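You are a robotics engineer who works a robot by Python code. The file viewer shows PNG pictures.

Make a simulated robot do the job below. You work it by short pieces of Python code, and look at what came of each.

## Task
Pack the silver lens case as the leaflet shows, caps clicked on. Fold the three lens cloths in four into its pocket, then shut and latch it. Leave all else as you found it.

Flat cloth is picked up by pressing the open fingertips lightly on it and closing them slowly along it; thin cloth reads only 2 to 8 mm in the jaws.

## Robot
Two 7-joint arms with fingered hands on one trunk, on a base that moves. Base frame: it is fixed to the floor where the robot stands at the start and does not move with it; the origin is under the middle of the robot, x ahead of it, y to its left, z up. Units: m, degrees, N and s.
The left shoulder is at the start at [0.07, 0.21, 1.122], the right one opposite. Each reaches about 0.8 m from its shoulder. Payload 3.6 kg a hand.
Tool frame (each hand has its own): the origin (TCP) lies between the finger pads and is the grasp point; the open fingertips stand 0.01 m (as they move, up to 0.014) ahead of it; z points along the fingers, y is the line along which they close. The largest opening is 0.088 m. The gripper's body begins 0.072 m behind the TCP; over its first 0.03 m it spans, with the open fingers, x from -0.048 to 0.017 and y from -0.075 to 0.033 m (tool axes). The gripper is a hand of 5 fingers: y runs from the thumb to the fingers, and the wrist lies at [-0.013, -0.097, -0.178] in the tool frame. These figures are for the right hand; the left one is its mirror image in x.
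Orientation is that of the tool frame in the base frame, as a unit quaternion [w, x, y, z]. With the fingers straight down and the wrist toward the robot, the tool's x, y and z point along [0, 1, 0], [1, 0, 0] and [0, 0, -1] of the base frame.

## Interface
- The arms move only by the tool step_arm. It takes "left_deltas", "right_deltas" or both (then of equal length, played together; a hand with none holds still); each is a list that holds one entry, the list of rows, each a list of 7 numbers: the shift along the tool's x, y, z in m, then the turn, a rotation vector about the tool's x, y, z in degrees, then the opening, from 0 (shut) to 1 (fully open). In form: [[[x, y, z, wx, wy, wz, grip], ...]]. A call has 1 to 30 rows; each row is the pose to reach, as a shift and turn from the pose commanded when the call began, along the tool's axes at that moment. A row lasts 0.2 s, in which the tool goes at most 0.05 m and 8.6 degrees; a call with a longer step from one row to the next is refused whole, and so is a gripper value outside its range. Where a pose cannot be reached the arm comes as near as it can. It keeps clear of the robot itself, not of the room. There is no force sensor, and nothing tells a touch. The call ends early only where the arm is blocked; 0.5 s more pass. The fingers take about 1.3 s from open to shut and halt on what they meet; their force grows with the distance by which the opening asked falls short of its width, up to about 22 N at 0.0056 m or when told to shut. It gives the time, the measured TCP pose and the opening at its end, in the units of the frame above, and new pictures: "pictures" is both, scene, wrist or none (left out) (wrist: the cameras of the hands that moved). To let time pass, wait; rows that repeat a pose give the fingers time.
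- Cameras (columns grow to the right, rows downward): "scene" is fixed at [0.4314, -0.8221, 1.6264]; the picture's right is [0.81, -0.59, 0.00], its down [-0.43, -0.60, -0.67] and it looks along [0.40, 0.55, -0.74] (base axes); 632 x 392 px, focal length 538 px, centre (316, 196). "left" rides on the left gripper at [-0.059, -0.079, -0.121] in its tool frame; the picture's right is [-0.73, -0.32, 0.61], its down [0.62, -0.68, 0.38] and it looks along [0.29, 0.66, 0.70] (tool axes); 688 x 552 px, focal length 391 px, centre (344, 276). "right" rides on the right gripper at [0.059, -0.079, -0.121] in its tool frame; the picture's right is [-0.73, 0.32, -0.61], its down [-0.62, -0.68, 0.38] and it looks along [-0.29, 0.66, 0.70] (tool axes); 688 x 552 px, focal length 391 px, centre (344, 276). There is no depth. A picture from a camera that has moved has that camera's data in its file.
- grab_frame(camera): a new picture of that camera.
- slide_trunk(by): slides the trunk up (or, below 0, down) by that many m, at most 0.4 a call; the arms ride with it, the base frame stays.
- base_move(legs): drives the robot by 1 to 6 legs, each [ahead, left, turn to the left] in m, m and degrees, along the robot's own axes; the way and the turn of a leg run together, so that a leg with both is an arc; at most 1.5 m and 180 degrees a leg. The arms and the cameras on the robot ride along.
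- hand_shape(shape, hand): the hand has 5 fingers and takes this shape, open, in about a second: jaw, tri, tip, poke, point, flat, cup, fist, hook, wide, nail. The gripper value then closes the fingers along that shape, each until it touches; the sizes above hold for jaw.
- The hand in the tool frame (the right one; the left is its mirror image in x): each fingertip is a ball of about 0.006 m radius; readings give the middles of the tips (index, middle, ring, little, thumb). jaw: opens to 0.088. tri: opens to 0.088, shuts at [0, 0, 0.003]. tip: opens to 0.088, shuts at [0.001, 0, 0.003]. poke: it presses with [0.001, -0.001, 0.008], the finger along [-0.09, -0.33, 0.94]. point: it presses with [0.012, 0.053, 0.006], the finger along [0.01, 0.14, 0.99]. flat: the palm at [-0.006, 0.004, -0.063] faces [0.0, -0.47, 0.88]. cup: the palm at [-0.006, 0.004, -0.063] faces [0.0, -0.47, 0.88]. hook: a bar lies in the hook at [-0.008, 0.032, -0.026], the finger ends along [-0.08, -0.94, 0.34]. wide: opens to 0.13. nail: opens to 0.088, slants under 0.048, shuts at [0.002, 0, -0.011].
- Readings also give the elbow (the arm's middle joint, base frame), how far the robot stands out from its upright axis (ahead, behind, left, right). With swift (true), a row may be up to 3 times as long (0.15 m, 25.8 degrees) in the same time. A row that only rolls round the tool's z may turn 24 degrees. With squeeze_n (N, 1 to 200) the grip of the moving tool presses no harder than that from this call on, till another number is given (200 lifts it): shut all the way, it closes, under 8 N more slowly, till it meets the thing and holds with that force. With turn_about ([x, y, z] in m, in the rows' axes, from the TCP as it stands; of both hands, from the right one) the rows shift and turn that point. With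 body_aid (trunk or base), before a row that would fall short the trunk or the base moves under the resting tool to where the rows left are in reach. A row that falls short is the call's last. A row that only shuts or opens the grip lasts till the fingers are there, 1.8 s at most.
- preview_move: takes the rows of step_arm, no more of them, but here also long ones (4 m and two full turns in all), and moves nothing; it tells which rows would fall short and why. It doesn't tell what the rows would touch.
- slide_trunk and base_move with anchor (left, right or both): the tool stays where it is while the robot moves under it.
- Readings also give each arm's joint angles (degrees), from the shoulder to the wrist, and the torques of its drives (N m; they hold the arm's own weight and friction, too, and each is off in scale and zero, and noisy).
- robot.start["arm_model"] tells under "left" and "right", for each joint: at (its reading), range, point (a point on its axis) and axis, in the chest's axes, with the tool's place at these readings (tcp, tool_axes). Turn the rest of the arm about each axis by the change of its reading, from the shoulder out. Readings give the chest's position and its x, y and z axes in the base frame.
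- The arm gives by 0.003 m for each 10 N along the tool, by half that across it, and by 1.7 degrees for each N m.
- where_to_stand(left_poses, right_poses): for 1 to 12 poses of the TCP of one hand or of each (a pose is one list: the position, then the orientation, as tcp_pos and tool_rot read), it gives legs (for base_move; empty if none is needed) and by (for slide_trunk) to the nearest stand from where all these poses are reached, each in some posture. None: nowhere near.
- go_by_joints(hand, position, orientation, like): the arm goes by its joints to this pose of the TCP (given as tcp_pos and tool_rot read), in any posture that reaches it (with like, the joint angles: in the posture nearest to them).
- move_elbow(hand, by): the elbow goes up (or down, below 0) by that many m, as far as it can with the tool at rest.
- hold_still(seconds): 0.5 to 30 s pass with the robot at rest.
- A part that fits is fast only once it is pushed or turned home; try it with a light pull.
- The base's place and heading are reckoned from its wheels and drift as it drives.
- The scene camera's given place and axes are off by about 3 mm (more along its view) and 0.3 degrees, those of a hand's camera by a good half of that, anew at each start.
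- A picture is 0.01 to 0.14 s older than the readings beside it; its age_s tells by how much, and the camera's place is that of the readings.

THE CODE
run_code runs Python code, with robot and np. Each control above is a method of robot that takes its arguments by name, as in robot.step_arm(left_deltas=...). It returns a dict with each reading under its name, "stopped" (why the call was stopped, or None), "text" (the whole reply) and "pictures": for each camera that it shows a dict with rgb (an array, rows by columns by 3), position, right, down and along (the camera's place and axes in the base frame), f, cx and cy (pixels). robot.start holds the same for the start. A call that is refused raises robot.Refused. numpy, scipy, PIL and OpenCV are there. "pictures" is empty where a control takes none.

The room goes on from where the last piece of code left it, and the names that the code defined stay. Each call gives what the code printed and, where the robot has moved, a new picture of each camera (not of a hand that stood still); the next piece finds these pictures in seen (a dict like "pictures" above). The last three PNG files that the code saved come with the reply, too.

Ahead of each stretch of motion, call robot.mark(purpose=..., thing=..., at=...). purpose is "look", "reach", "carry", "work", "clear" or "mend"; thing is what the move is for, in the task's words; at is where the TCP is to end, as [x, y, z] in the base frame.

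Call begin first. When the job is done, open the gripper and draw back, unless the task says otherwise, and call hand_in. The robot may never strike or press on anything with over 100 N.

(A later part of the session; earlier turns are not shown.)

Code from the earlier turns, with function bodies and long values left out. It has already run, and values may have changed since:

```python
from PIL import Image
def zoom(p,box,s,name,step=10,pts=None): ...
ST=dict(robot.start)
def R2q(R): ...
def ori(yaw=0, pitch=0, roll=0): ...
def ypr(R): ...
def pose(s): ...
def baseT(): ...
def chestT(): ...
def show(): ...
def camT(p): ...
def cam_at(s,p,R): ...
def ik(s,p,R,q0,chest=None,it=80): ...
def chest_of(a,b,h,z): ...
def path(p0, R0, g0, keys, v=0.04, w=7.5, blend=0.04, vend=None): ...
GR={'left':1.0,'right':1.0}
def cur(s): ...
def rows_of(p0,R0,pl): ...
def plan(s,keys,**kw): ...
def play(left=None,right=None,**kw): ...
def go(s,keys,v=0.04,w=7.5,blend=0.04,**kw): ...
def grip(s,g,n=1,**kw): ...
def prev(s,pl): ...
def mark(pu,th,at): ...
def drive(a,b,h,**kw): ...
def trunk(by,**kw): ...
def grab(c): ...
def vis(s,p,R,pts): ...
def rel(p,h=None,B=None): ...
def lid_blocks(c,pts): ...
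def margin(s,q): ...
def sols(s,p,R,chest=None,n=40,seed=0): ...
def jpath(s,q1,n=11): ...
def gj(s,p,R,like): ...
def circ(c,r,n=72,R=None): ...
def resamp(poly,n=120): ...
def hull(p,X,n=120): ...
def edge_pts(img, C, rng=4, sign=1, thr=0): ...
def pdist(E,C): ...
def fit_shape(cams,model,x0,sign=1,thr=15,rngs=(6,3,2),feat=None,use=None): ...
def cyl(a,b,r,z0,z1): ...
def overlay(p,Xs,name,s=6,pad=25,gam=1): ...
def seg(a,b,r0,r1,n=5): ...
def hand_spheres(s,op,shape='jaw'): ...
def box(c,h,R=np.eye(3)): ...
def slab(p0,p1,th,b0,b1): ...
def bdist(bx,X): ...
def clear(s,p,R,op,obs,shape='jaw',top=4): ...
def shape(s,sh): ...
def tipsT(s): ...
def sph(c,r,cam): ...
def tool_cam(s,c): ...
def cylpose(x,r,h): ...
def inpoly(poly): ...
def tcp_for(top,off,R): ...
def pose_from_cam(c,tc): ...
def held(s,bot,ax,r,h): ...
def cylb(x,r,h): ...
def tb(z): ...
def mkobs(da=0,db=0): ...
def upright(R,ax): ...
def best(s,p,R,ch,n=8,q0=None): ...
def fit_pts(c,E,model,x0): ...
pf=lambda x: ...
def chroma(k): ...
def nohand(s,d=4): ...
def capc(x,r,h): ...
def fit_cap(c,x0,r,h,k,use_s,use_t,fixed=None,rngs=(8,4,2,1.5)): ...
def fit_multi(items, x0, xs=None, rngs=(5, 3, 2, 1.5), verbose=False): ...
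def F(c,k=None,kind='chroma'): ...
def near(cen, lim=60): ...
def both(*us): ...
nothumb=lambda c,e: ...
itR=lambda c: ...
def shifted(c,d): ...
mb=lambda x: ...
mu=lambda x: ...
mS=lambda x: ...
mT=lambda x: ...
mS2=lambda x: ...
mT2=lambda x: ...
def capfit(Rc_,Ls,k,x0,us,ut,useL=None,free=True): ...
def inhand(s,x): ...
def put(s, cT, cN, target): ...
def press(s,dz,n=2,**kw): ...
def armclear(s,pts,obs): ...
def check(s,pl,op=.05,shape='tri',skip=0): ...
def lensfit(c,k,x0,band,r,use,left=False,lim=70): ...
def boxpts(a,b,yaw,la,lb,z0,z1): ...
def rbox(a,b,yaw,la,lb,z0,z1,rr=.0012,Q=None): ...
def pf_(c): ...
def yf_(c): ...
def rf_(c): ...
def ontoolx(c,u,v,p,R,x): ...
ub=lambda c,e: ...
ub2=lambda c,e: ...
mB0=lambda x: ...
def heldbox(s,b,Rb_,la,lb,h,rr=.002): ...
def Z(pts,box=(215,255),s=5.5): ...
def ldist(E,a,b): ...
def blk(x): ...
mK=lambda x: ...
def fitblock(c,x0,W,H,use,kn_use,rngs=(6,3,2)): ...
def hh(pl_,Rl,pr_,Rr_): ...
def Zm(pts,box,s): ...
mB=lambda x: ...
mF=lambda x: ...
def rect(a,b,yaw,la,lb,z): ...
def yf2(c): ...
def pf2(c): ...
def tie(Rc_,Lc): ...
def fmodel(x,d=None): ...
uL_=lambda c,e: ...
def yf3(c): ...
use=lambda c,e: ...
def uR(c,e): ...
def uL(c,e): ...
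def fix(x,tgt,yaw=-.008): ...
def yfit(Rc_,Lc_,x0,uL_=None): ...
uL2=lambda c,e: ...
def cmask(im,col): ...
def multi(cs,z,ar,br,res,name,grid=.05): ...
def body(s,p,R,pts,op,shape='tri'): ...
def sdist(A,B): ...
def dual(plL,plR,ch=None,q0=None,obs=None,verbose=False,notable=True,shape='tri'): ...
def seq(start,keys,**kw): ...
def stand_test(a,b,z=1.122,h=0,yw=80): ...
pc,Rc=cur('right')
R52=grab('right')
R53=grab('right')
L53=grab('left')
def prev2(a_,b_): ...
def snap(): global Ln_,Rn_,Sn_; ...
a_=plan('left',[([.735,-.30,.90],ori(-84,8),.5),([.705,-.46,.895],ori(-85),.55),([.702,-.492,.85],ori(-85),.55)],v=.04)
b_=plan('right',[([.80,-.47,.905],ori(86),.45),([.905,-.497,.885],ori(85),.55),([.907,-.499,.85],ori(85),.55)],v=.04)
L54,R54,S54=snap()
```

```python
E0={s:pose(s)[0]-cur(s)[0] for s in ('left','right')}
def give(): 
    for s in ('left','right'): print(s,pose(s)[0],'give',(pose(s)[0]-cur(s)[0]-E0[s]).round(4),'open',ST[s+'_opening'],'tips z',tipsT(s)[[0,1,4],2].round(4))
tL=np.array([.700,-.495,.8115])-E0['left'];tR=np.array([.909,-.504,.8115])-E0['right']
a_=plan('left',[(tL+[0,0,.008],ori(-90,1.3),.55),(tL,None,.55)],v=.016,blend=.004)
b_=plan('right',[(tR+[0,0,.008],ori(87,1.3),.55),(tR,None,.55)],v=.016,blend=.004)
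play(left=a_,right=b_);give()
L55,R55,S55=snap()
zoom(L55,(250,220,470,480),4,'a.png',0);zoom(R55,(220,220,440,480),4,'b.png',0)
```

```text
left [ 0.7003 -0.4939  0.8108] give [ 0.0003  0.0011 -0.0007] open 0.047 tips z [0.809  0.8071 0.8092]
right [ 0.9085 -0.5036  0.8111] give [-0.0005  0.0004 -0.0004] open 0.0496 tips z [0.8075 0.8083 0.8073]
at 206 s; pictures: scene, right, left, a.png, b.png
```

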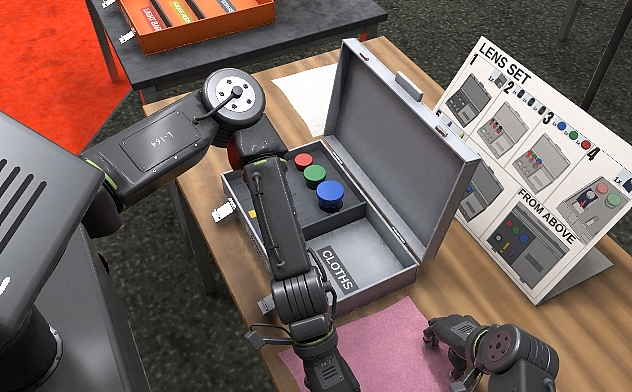

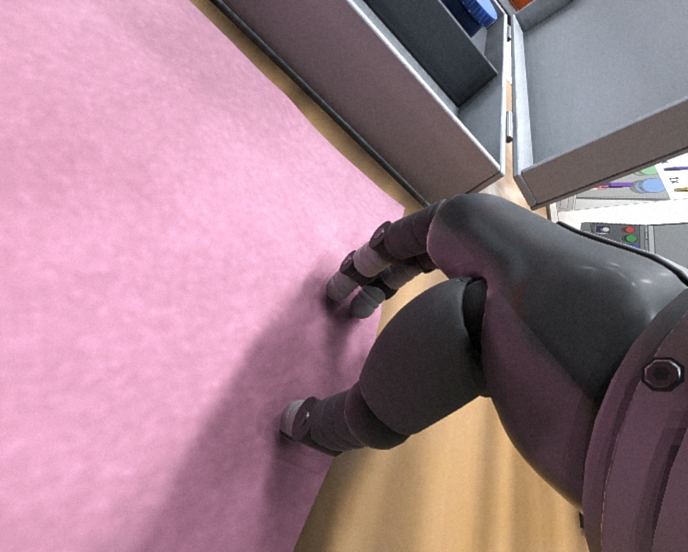

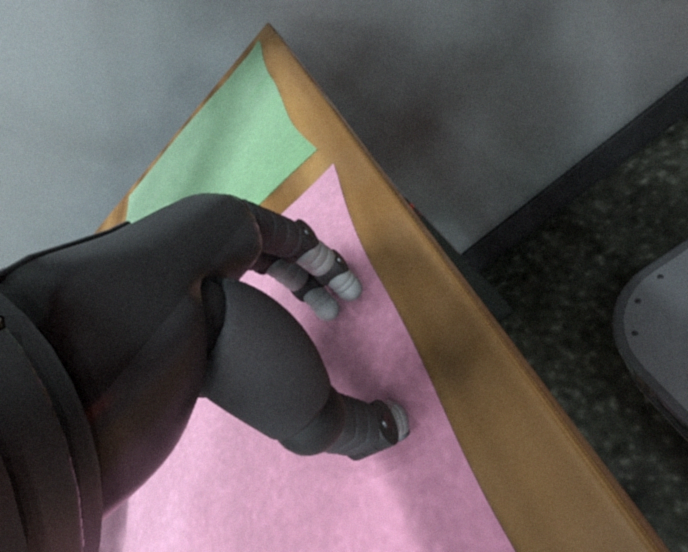

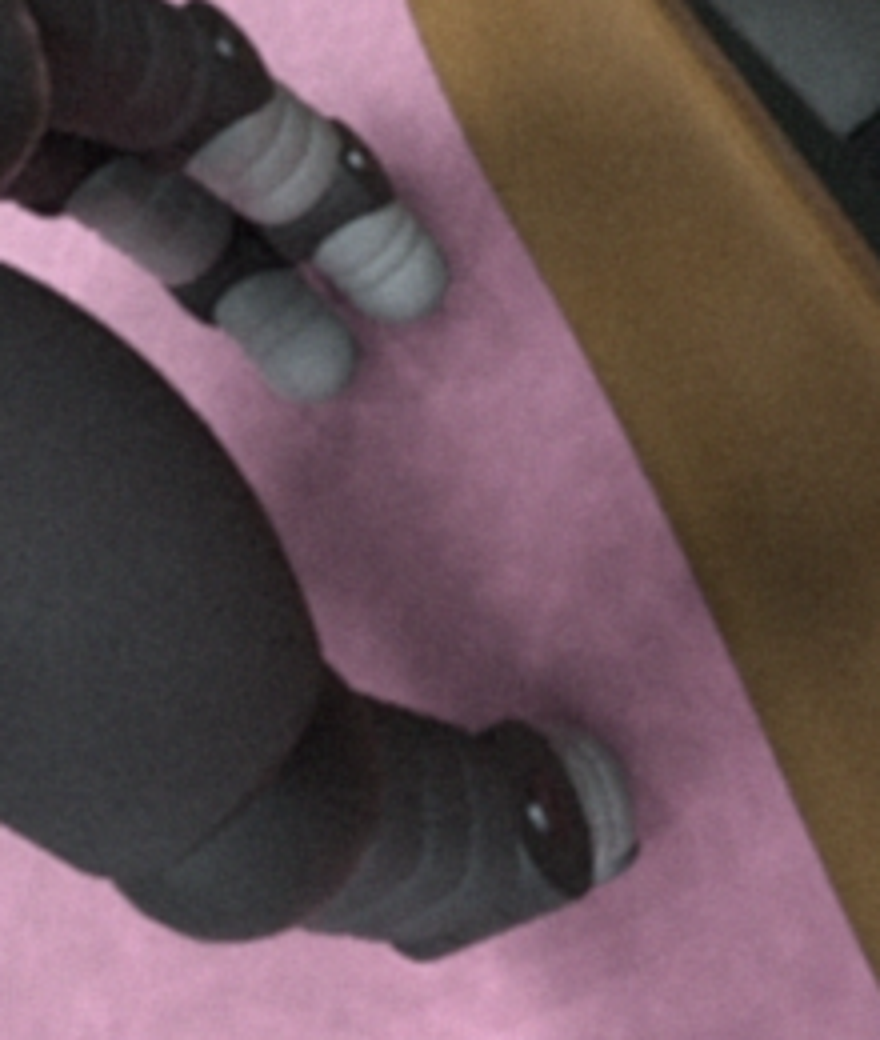

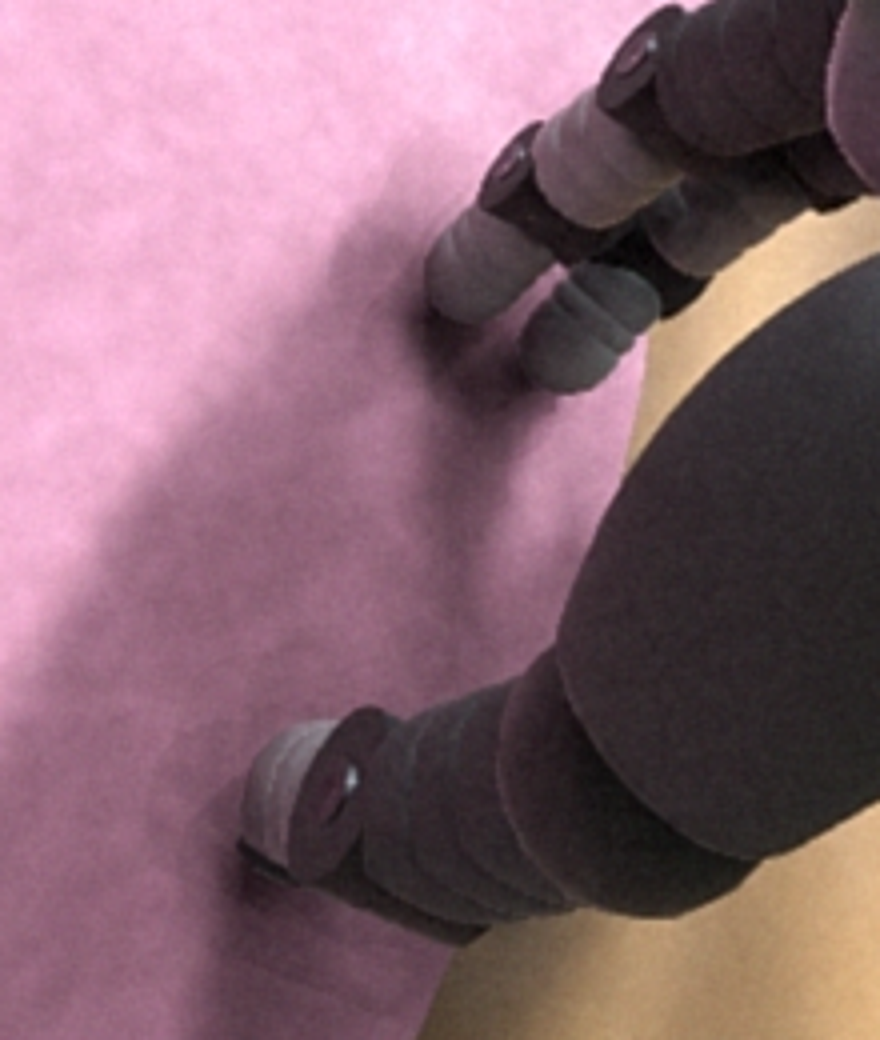

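```python
E0={s:pose(s)[0]-cur(s)[0] for s in ('left','right')}
def both(dp,g=None,n=1,**kw):
    pl={}
    for s in ('left','right'):
        p,R=cur(s);d_=np.array(dp[s] if isinstance(dp,dict) else dp,float)
        pl[s]=[(p+d_*(i+1)/n,R,GR[s] if g is None else GR[s]+(g-GR[s])*(i+1)/n) for i in range(n)]
    return play(**pl,**kw)
tq={s:np.array(ST[s+'_joint torques']) for s in E0}
both([0,0,-.0025]);give()
print({s:(np.array(ST[s+'_joint torques'])-tq[s]).round(2) for s in E0})
```

```text
left [ 0.6993 -0.4935  0.8106] give [-0.001   0.0005  0.0023] open 0.0473 tips z [0.8088 0.8068 0.8076]
right [ 0.9088 -0.5038  0.8104] give [ 0.0003 -0.0003  0.0018] open 0.0478 tips z [0.808  0.8075 0.8075]
{'left': array([-2.38, -0.31, -1.83, -0.17,  0.08, -0.79, -0.12]), 'right': array([-1.84,  0.37, -1.56, -0.34, -0.18, -0.15, -0.01])}
at 207 s; pictures: scene
```

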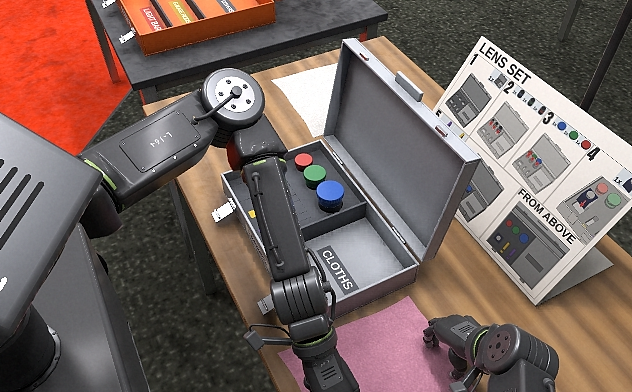

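```python
mark('work','pink lens cloth',pose('right')[0])
both([0,0,.0004],g=0,n=9,squeeze_n=15);give()
L56,R56,S56=snap()
zoom(L56,(200,150,520,520),3,'a.png',0);zoom(R56,(150,150,470,520),3,'b.png',0)
```

```text
left [ 0.6994 -0.4938  0.8105] give [-0.0009  0.0002  0.0018] open 0.0 tips z [0.8072 0.8076 0.8073]
right [ 0.9086 -0.5039  0.8099] give [ 0.0002 -0.0004  0.0009] open 0.0099 tips z [0.8071 0.8089 0.8116]
at 212 s; pictures: scene, right, left, a.png, b.png
```

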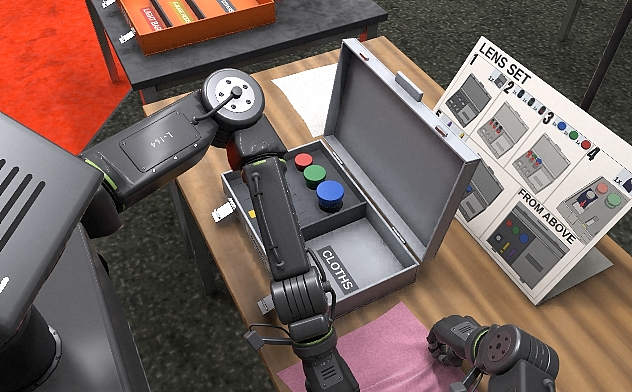

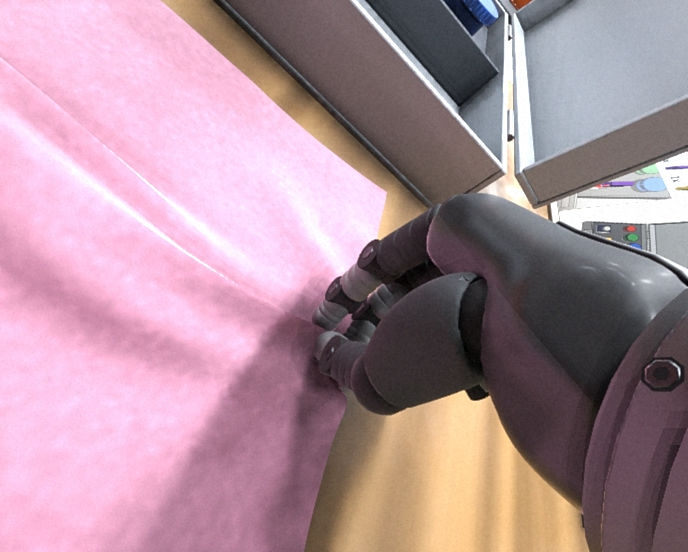

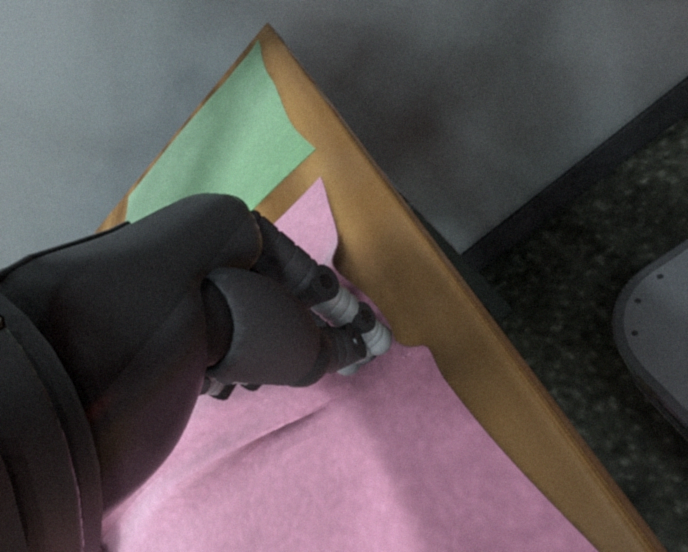

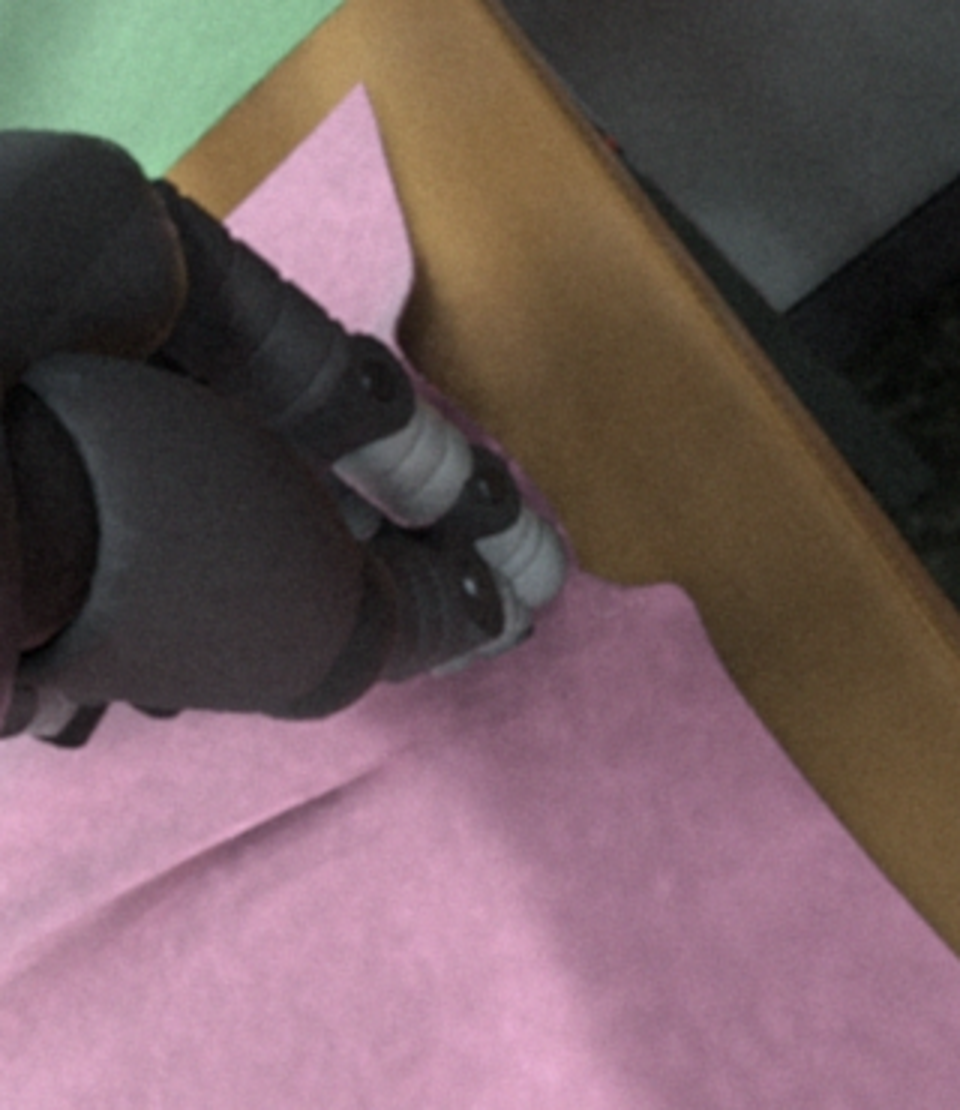

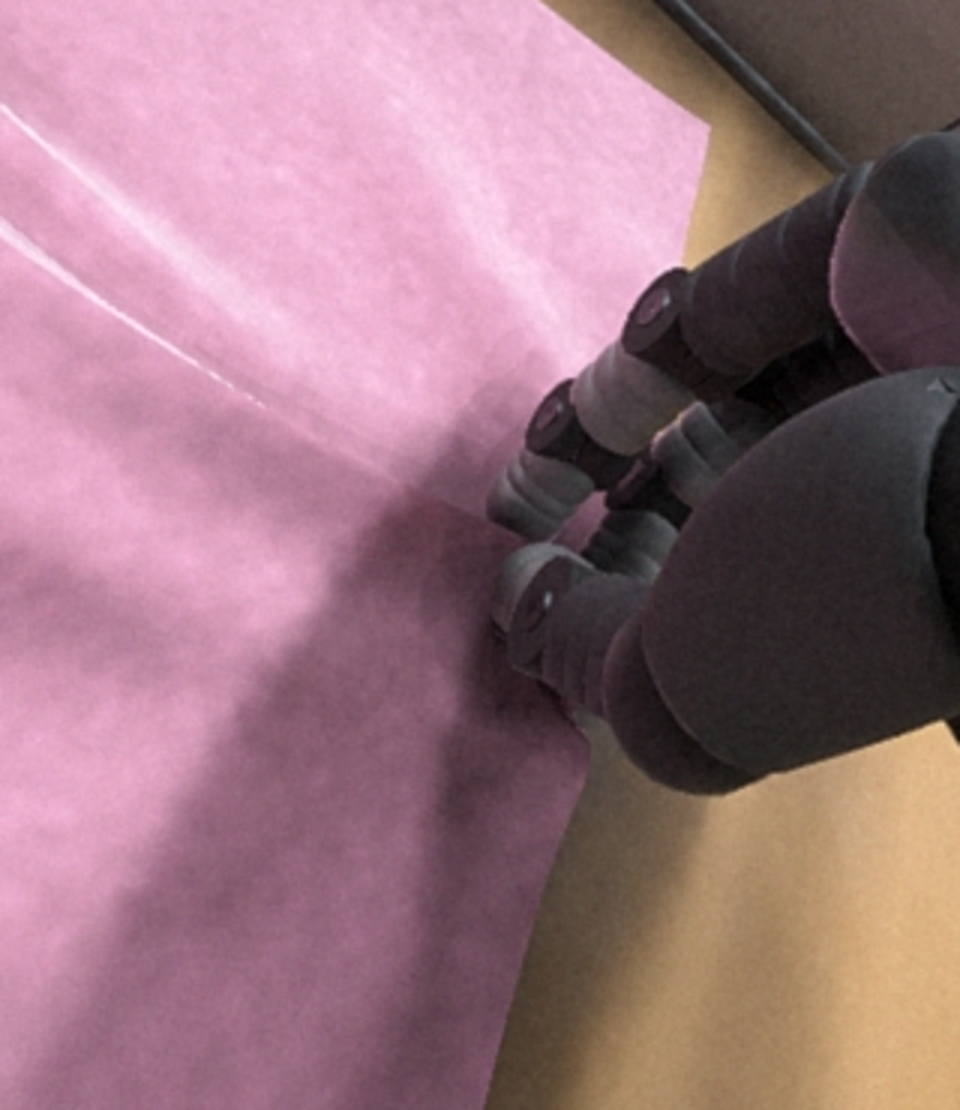

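```python
multi([L56,R56,S56],.802,(.63,1.0),(-.66,-.34),.0007,'a.png')
def enh(c,box,s,name,gam=.6):
    q=dict(c);im=c['rgb'][box[1]:box[3],box[0]:box[2]].astype(float);hi=np.percentile(im,99.5)
    q['rgb']=(np.clip(c['rgb']/hi,0,1)**gam*255).astype(np.uint8);zoom(q,box,s,name,0)
enh(L56,(290,270,450,430),6,'b.png');enh(R56,(260,260,420,420),6,'c.png')
print(ST['left_fingertips'],ST['right_fingertips'])
```

```text
[[-0.0084, 0.0019, 0.0033], [0.0089, 0.0003, 0.003], [0.021, -0.0059, -0.047], [0.0309, -0.0068, -0.0518], [0.0002, -0.0015, 0.0032]] [[0.0062, 0.0106, 0.003], [-0.0084, 0.0085, 0.0012], [-0.0223, -0.0045, -0.0549], [-0.0316, -0.0055, -0.0592], [0.001, -0.001, -0.0017]]
at 212 s; pictures: a.png, b.png, c.png
```

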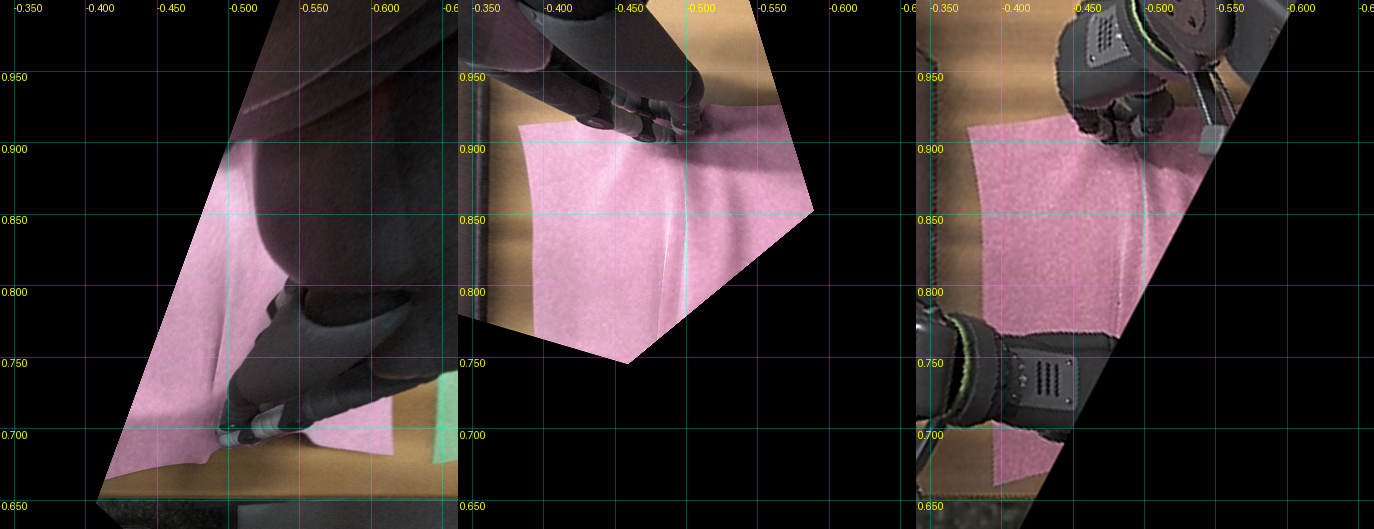

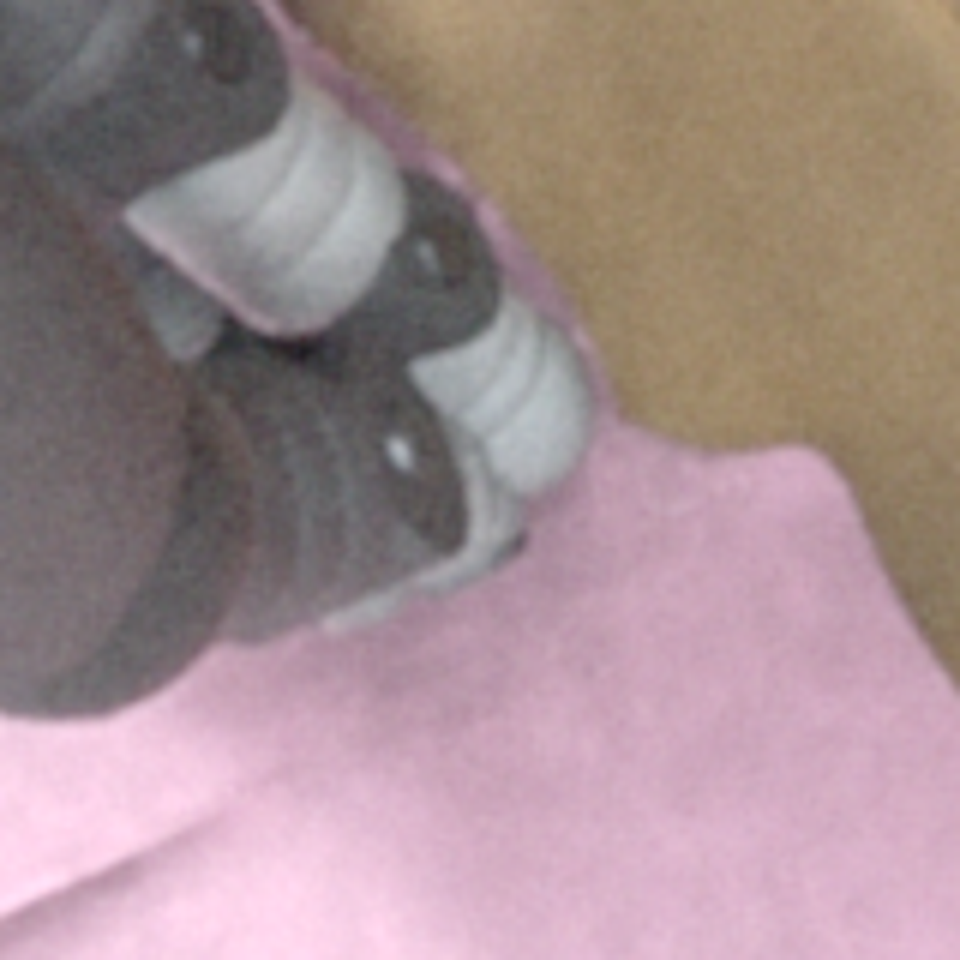

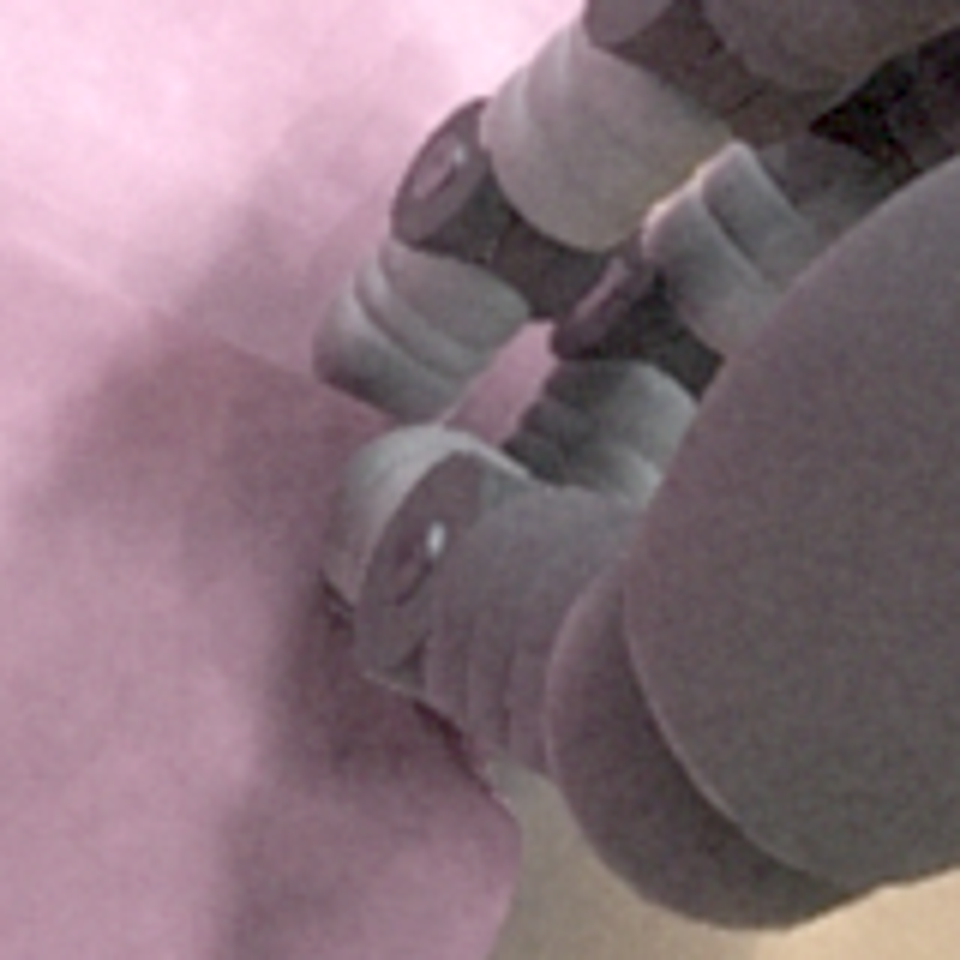

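```python
both([0,0,.022],n=3);give()
L57,R57,S57=snap()
enh(L57,(230,200,490,460),4,'b.png');enh(R57,(200,200,460,460),4,'c.png')
print(ST['left_fingertips'],ST['right_fingertips'])
```

```text
left [ 0.6998 -0.4933  0.8307] give [-0.0005  0.0006  0.    ] open 0.0 tips z [0.8272 0.8305 0.8302]
right [ 0.9087 -0.5039  0.8313] give [ 0.0003 -0.0004  0.0003] open 0.0093 tips z [0.8295 0.831  0.8324]
[[-0.0084, 0.0026, 0.0035], [0.0067, -0.0044, 0.0001], [0.0213, -0.0053, -0.0508], [0.0309, -0.0052, -0.0558], [-0.0002, 0.0041, 0.0006]] [[0.0077, 0.0073, 0.002], [-0.0089, 0.0065, 0.0004], [-0.0223, -0.0045, -0.0549], [-0.0316, -0.0055, -0.0592], [0.0, -0.0005, -0.0011]]
at 213 s; pictures: scene, right, left, b.png, c.png
```

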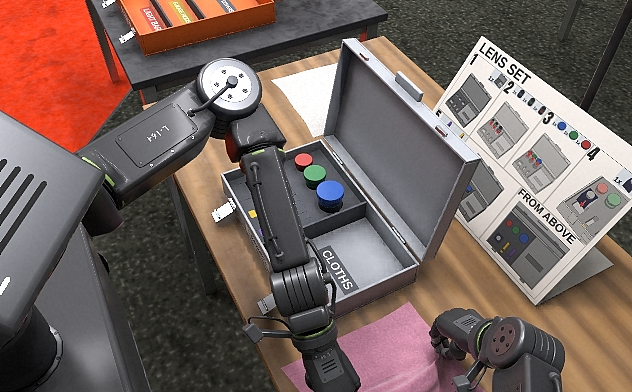

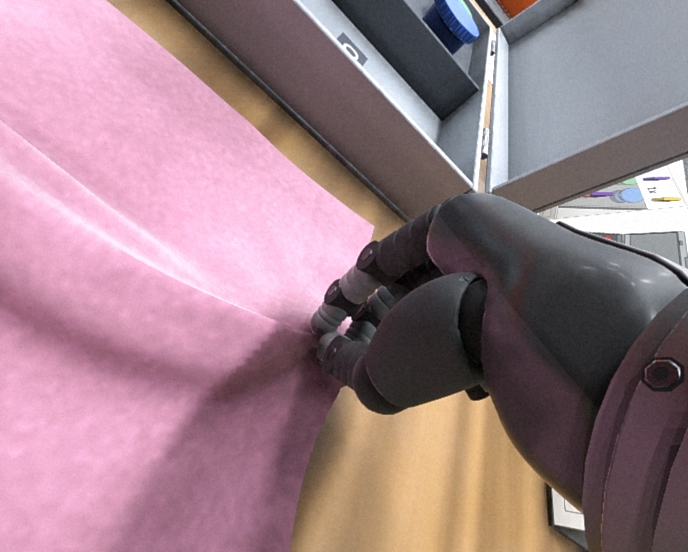

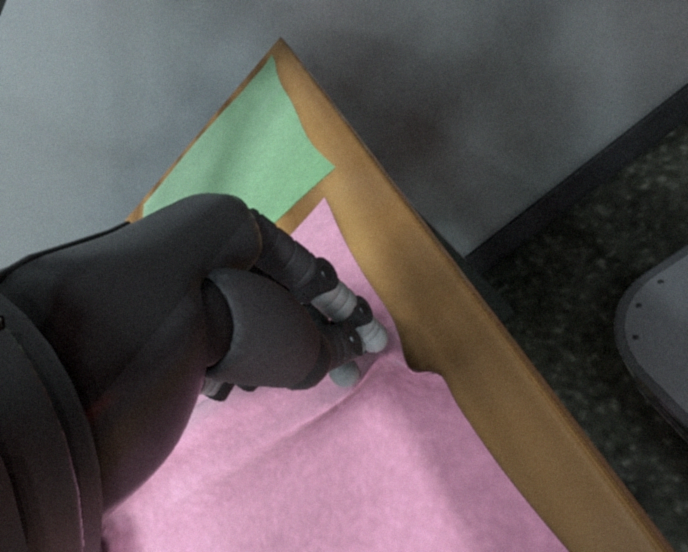

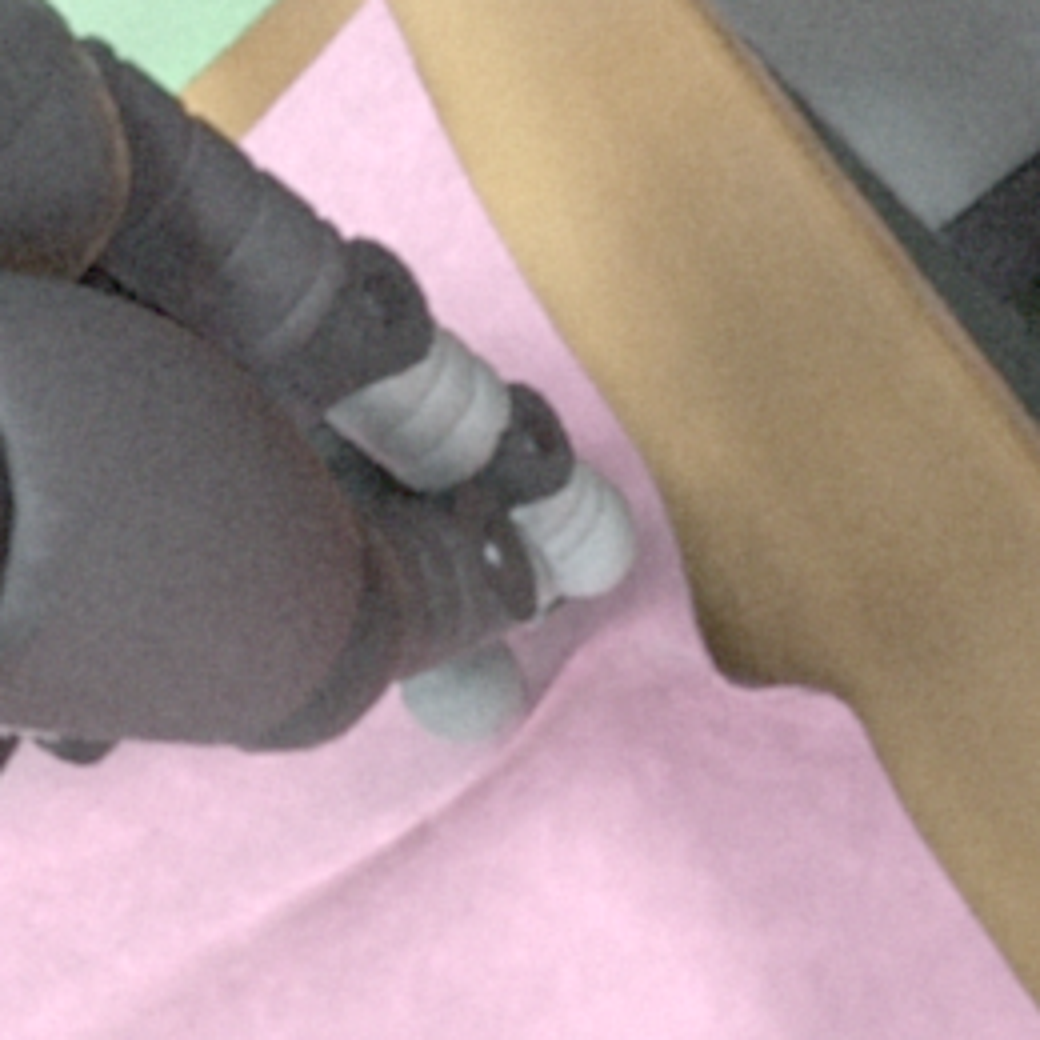

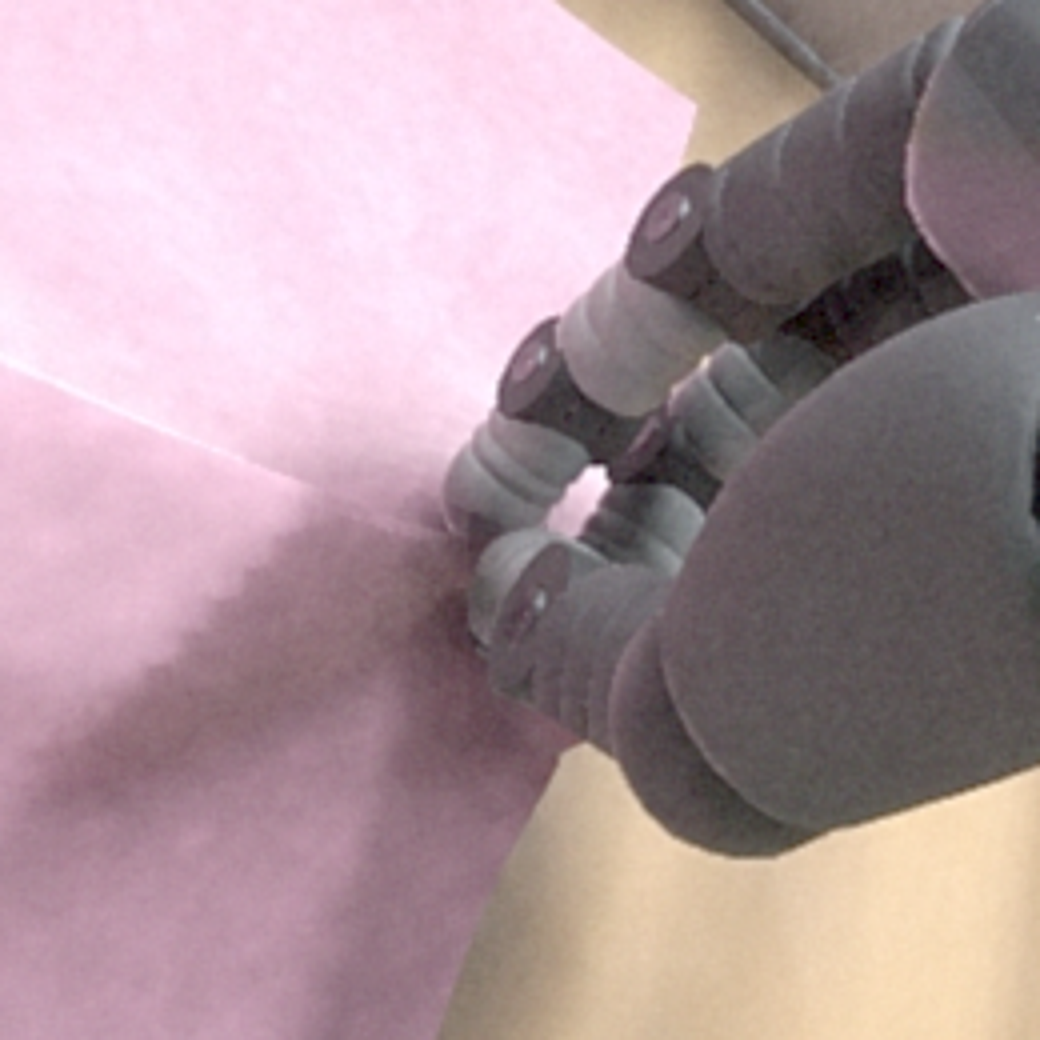

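```python
zoom(S56,(340,280,520,392),6,'a.png',0);zoom(S57,(340,280,520,392),6,'b.png',0)
multi([L57,R57,S57],.802,(.63,1.0),(-.66,-.34),.0007,'c.png')
print(ST['text'][:1500])
```

```text
time_s: 212.8
left_tcp_pos: [0.6218, -0.5886, 0.8307]
left_tool_rot: [0.011, 0.997, -0.072, 0.001]
left_opening: 0.0
left_shape: tri
left_fingertips: [[-0.0084, 0.0026, 0.0035], [0.0067, -0.0044, 0.0001], [0.0213, -0.0053, -0.0508], [0.0309, -0.0052, -0.0558], [-0.0002, 0.0041, 0.0006]]
left_joint angles: [96.3, 27.2, -120.5, 124.9, 65.3, -26.9, 18.3]
left_joint torques: [15.17, -0.83, 4.54, 0.14, -0.17, 0.42, 0.0]
left_elbow: [0.695, -0.233, 1.139]
right_tcp_pos: [0.827, -0.6291, 0.8313]
right_tool_rot: [0.001, 0.098, 0.995, 0.011]
right_opening: 0.0093
right_shape: tri
right_fingertips: [[0.0077, 0.0073, 0.002], [-0.0089, 0.0065, 0.0004], [-0.0223, -0.0045, -0.0549], [-0.0316, -0.0055, -0.0592], [0.0, -0.0005, -0.0011]]
right_joint angles: [70.1, 31.0, -79.7, 80.4, 100.2, -58.2, -47.3]
right_joint torques: [14.8, 0.86, 6.65, 1.13, 0.38, 0.36, -0.05]
right_elbow: [0.576, -0.895, 1.0329]
left joints allow a turn about the tool's z of: [0.0, -60.0]
right joints allow a turn about the tool's z of: [180.0, -40.0]
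trunk travel left (down, up): [-0.658, 0.282]
robot x, y, heading: [0.2965, -0.5091, -8.2]
stands out: [0.6, 0.27, 0.4, 0.42]
chest position: [0.3001, -0.5071, 1.1226]
chest axes: [[0.9894, -0.1449, -0.0032], [0.1449, 0.9894, 0.0002], [0.0031, -0.0007, 1.0]]
at 213 s; pictures: a.png, b.png, c.png
```

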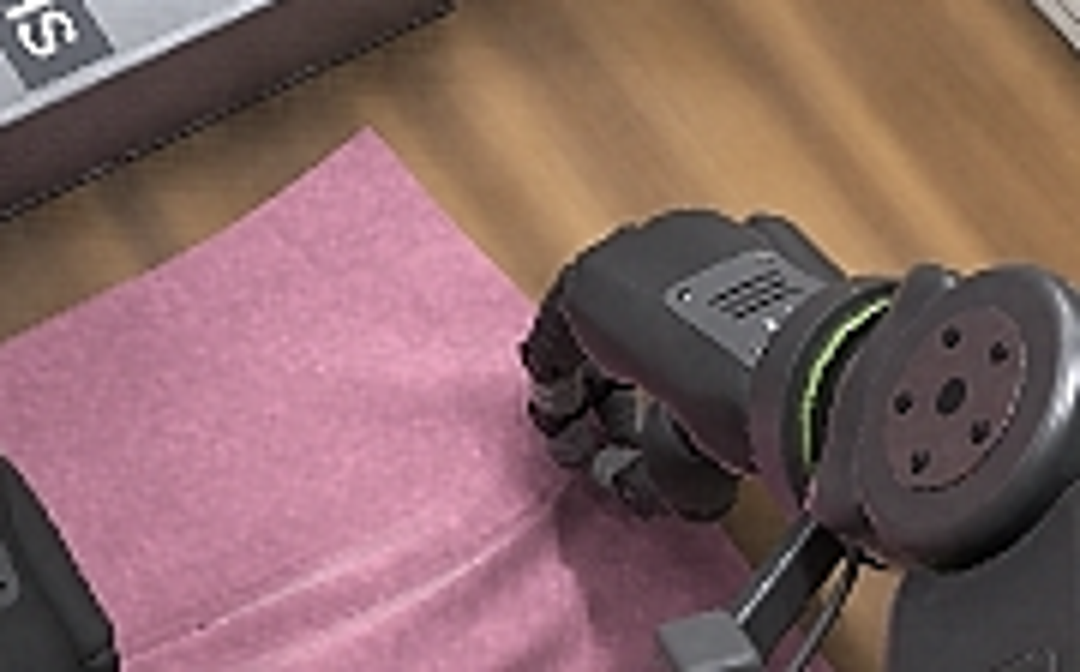

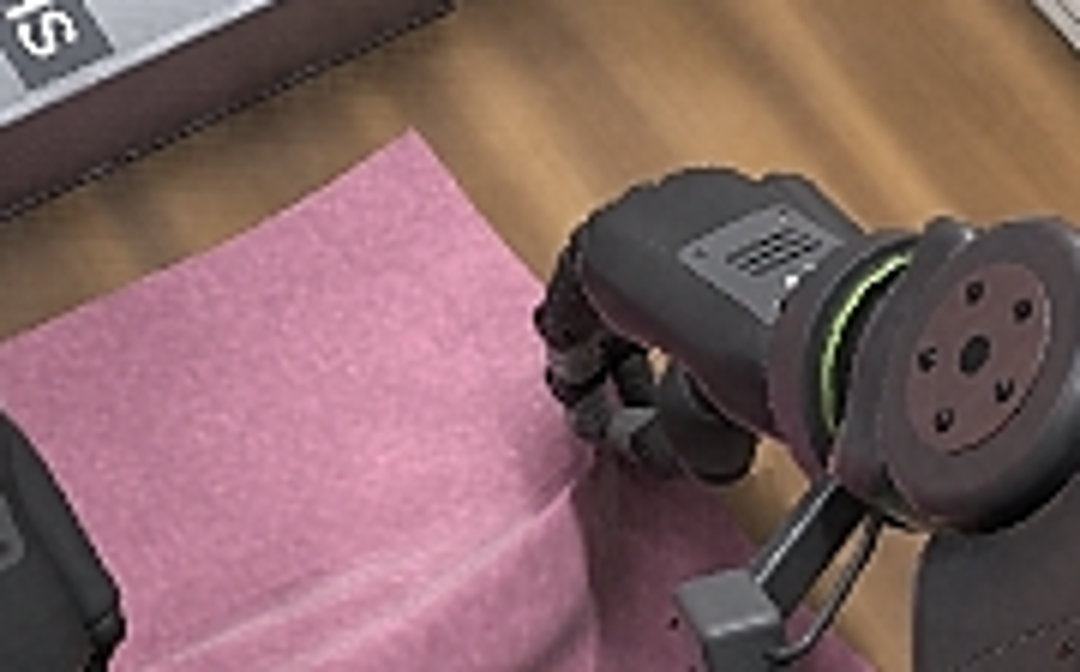

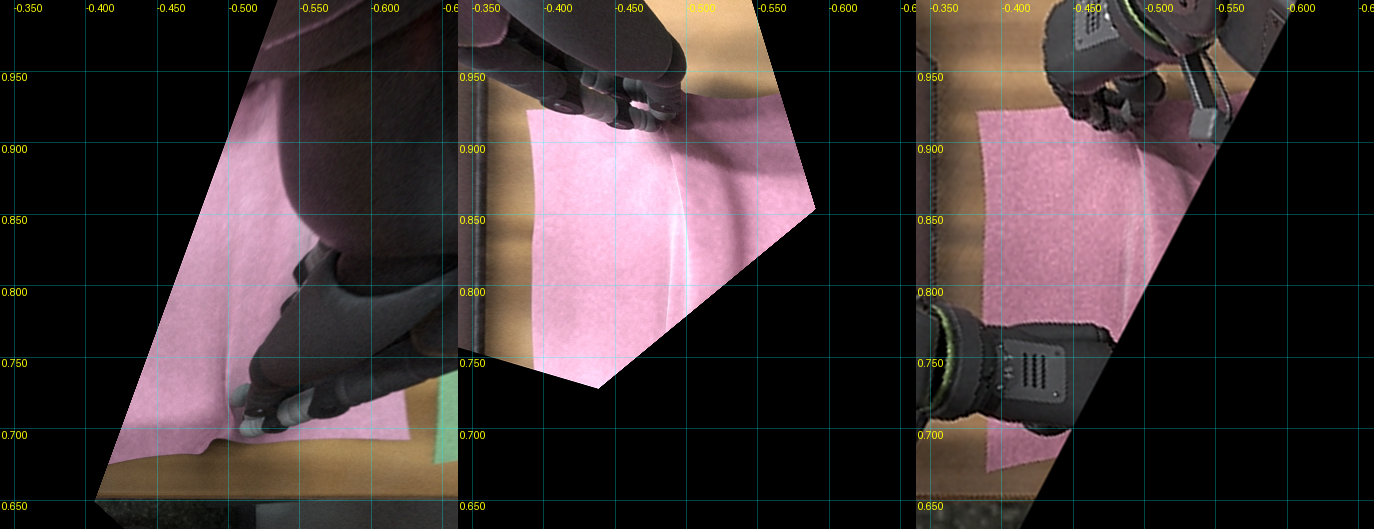

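```python
tL=np.array([.713,-.508,.8095])-E0['left']
mark('mend','pink lens cloth',tL)
pc,Rc=cur('left')
grip('left',.75)
print(ST['left_fingertips'])
go('left',[(tL+[0,0,.012],ori(-88,0),.75),(tL,None,.75)],v=.012,blend=.004);give()
L58=grab('left');enh(L58,(230,200,490,500),3.5,'b.png')
```

```text
[[-0.0068, 0.0396, 0.0044], [0.0066, 0.0391, 0.0042], [0.0214, -0.0052, -0.0469], [0.0297, -0.0074, -0.0518], [-0.0004, -0.04, 0.0028]]
left [ 0.7126 -0.5077  0.8105] give [-0.0004  0.0003  0.001 ] open 0.0676 tips z [0.8061 0.8077 0.8077]
right [ 0.9086 -0.504   0.831 ] give [ 0.0002 -0.0005 -0.    ] open 0.0093 tips z [0.8291 0.8307 0.8321]
at 216 s; pictures: scene, left, b.png
```

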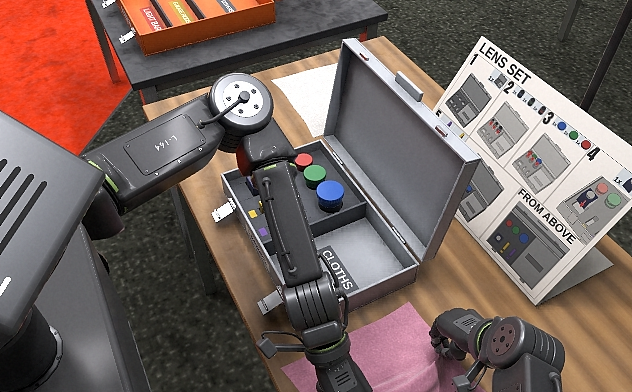

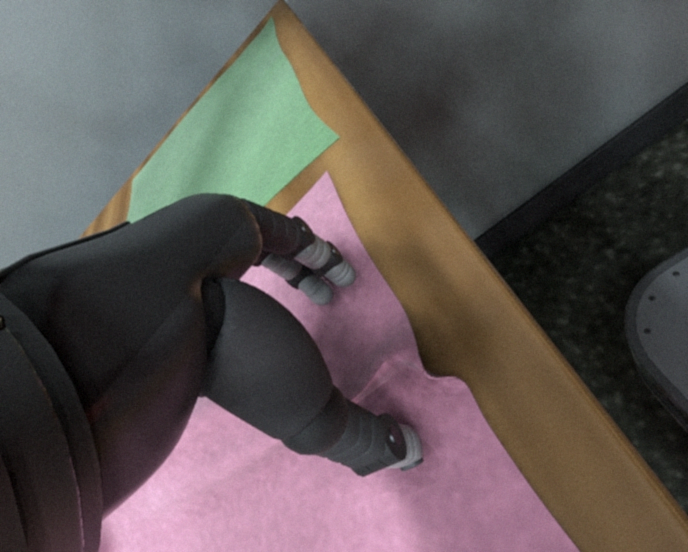

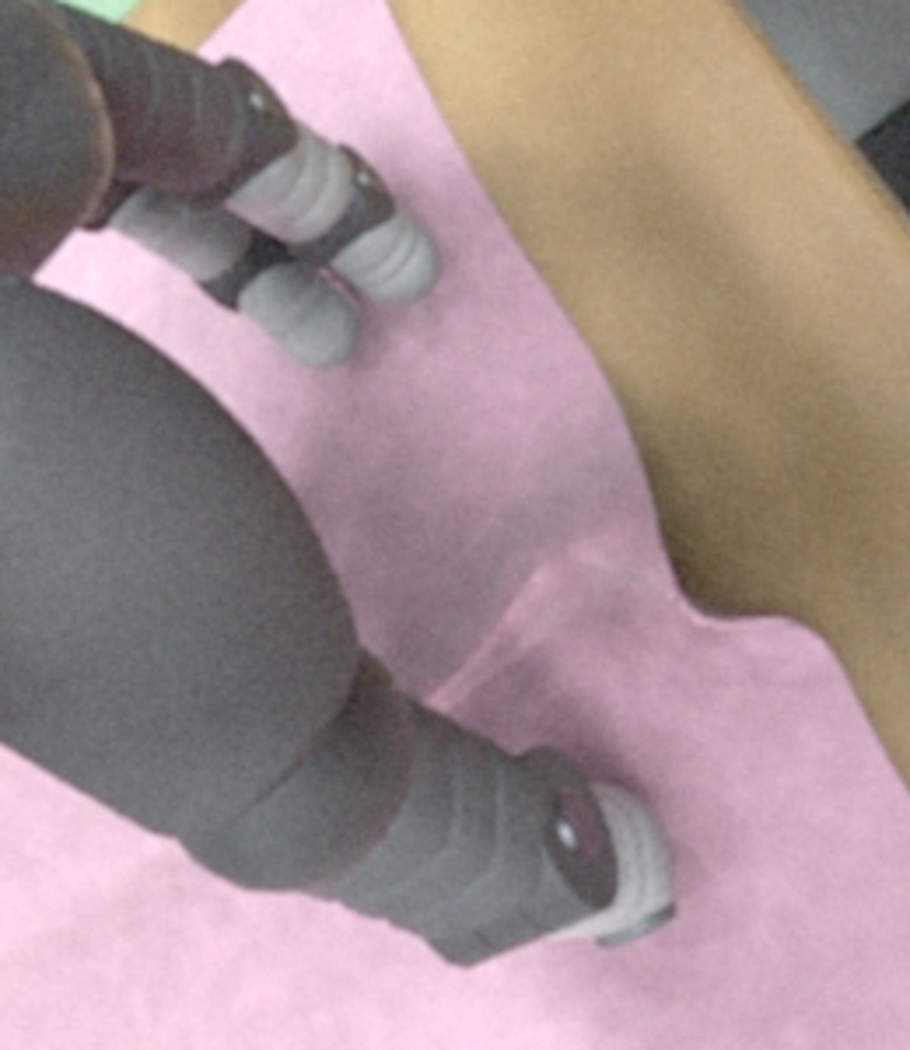

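```python
def closeto(ss,gs,dz=0,pics=False,**kw):
    out=[]
    pl={s:[(cur(s)[0]+[0,0,dz],cur(s)[1],g) for g in gs] for s in ss}
    return play(**pl,**kw)
closeto(['left'],[.68,.60,.52,.44],-.0007);give();print(ST['left_fingertips']);La=grab('left')
closeto(['left'],[.36,.28,.20]);give();print(ST['left_fingertips']);Lb=grab('left')
enh(La,(230,180,490,480),3.5,'a.png');enh(Lb,(230,180,490,480),3.5,'b.png')
```

```text
left [ 0.7129 -0.508   0.8094] give [-0.0001  0.      0.0006] open 0.0235 tips z [0.8074 0.8074 0.8097]
right [ 0.9085 -0.5041  0.831 ] give [ 0.0001 -0.0006 -0.    ] open 0.0093 tips z [0.8292 0.8307 0.8321]
[[-0.0061, 0.0154, 0.002], [0.0064, 0.0163, 0.002], [0.0195, -0.0061, -0.0512], [0.0296, -0.0053, -0.0553], [-0.0003, -0.0106, -0.0003]]
left [ 0.7128 -0.508   0.8092] give [-0.0002  0.      0.0004] open 0.013 tips z [0.8077 0.8078 0.8105]
right [ 0.9086 -0.5041  0.8311] give [ 0.0002 -0.0006  0.0001] open 0.0093 tips z [0.8293 0.8308 0.8322]
[[-0.0062, 0.0099, 0.0015], [0.0082, 0.0085, 0.0014], [0.0203, -0.0064, -0.0526], [0.0302, -0.0073, -0.0567], [-0.0007, -0.0031, -0.0013]]
at 221 s; pictures: scene, left, a.png, b.png
```

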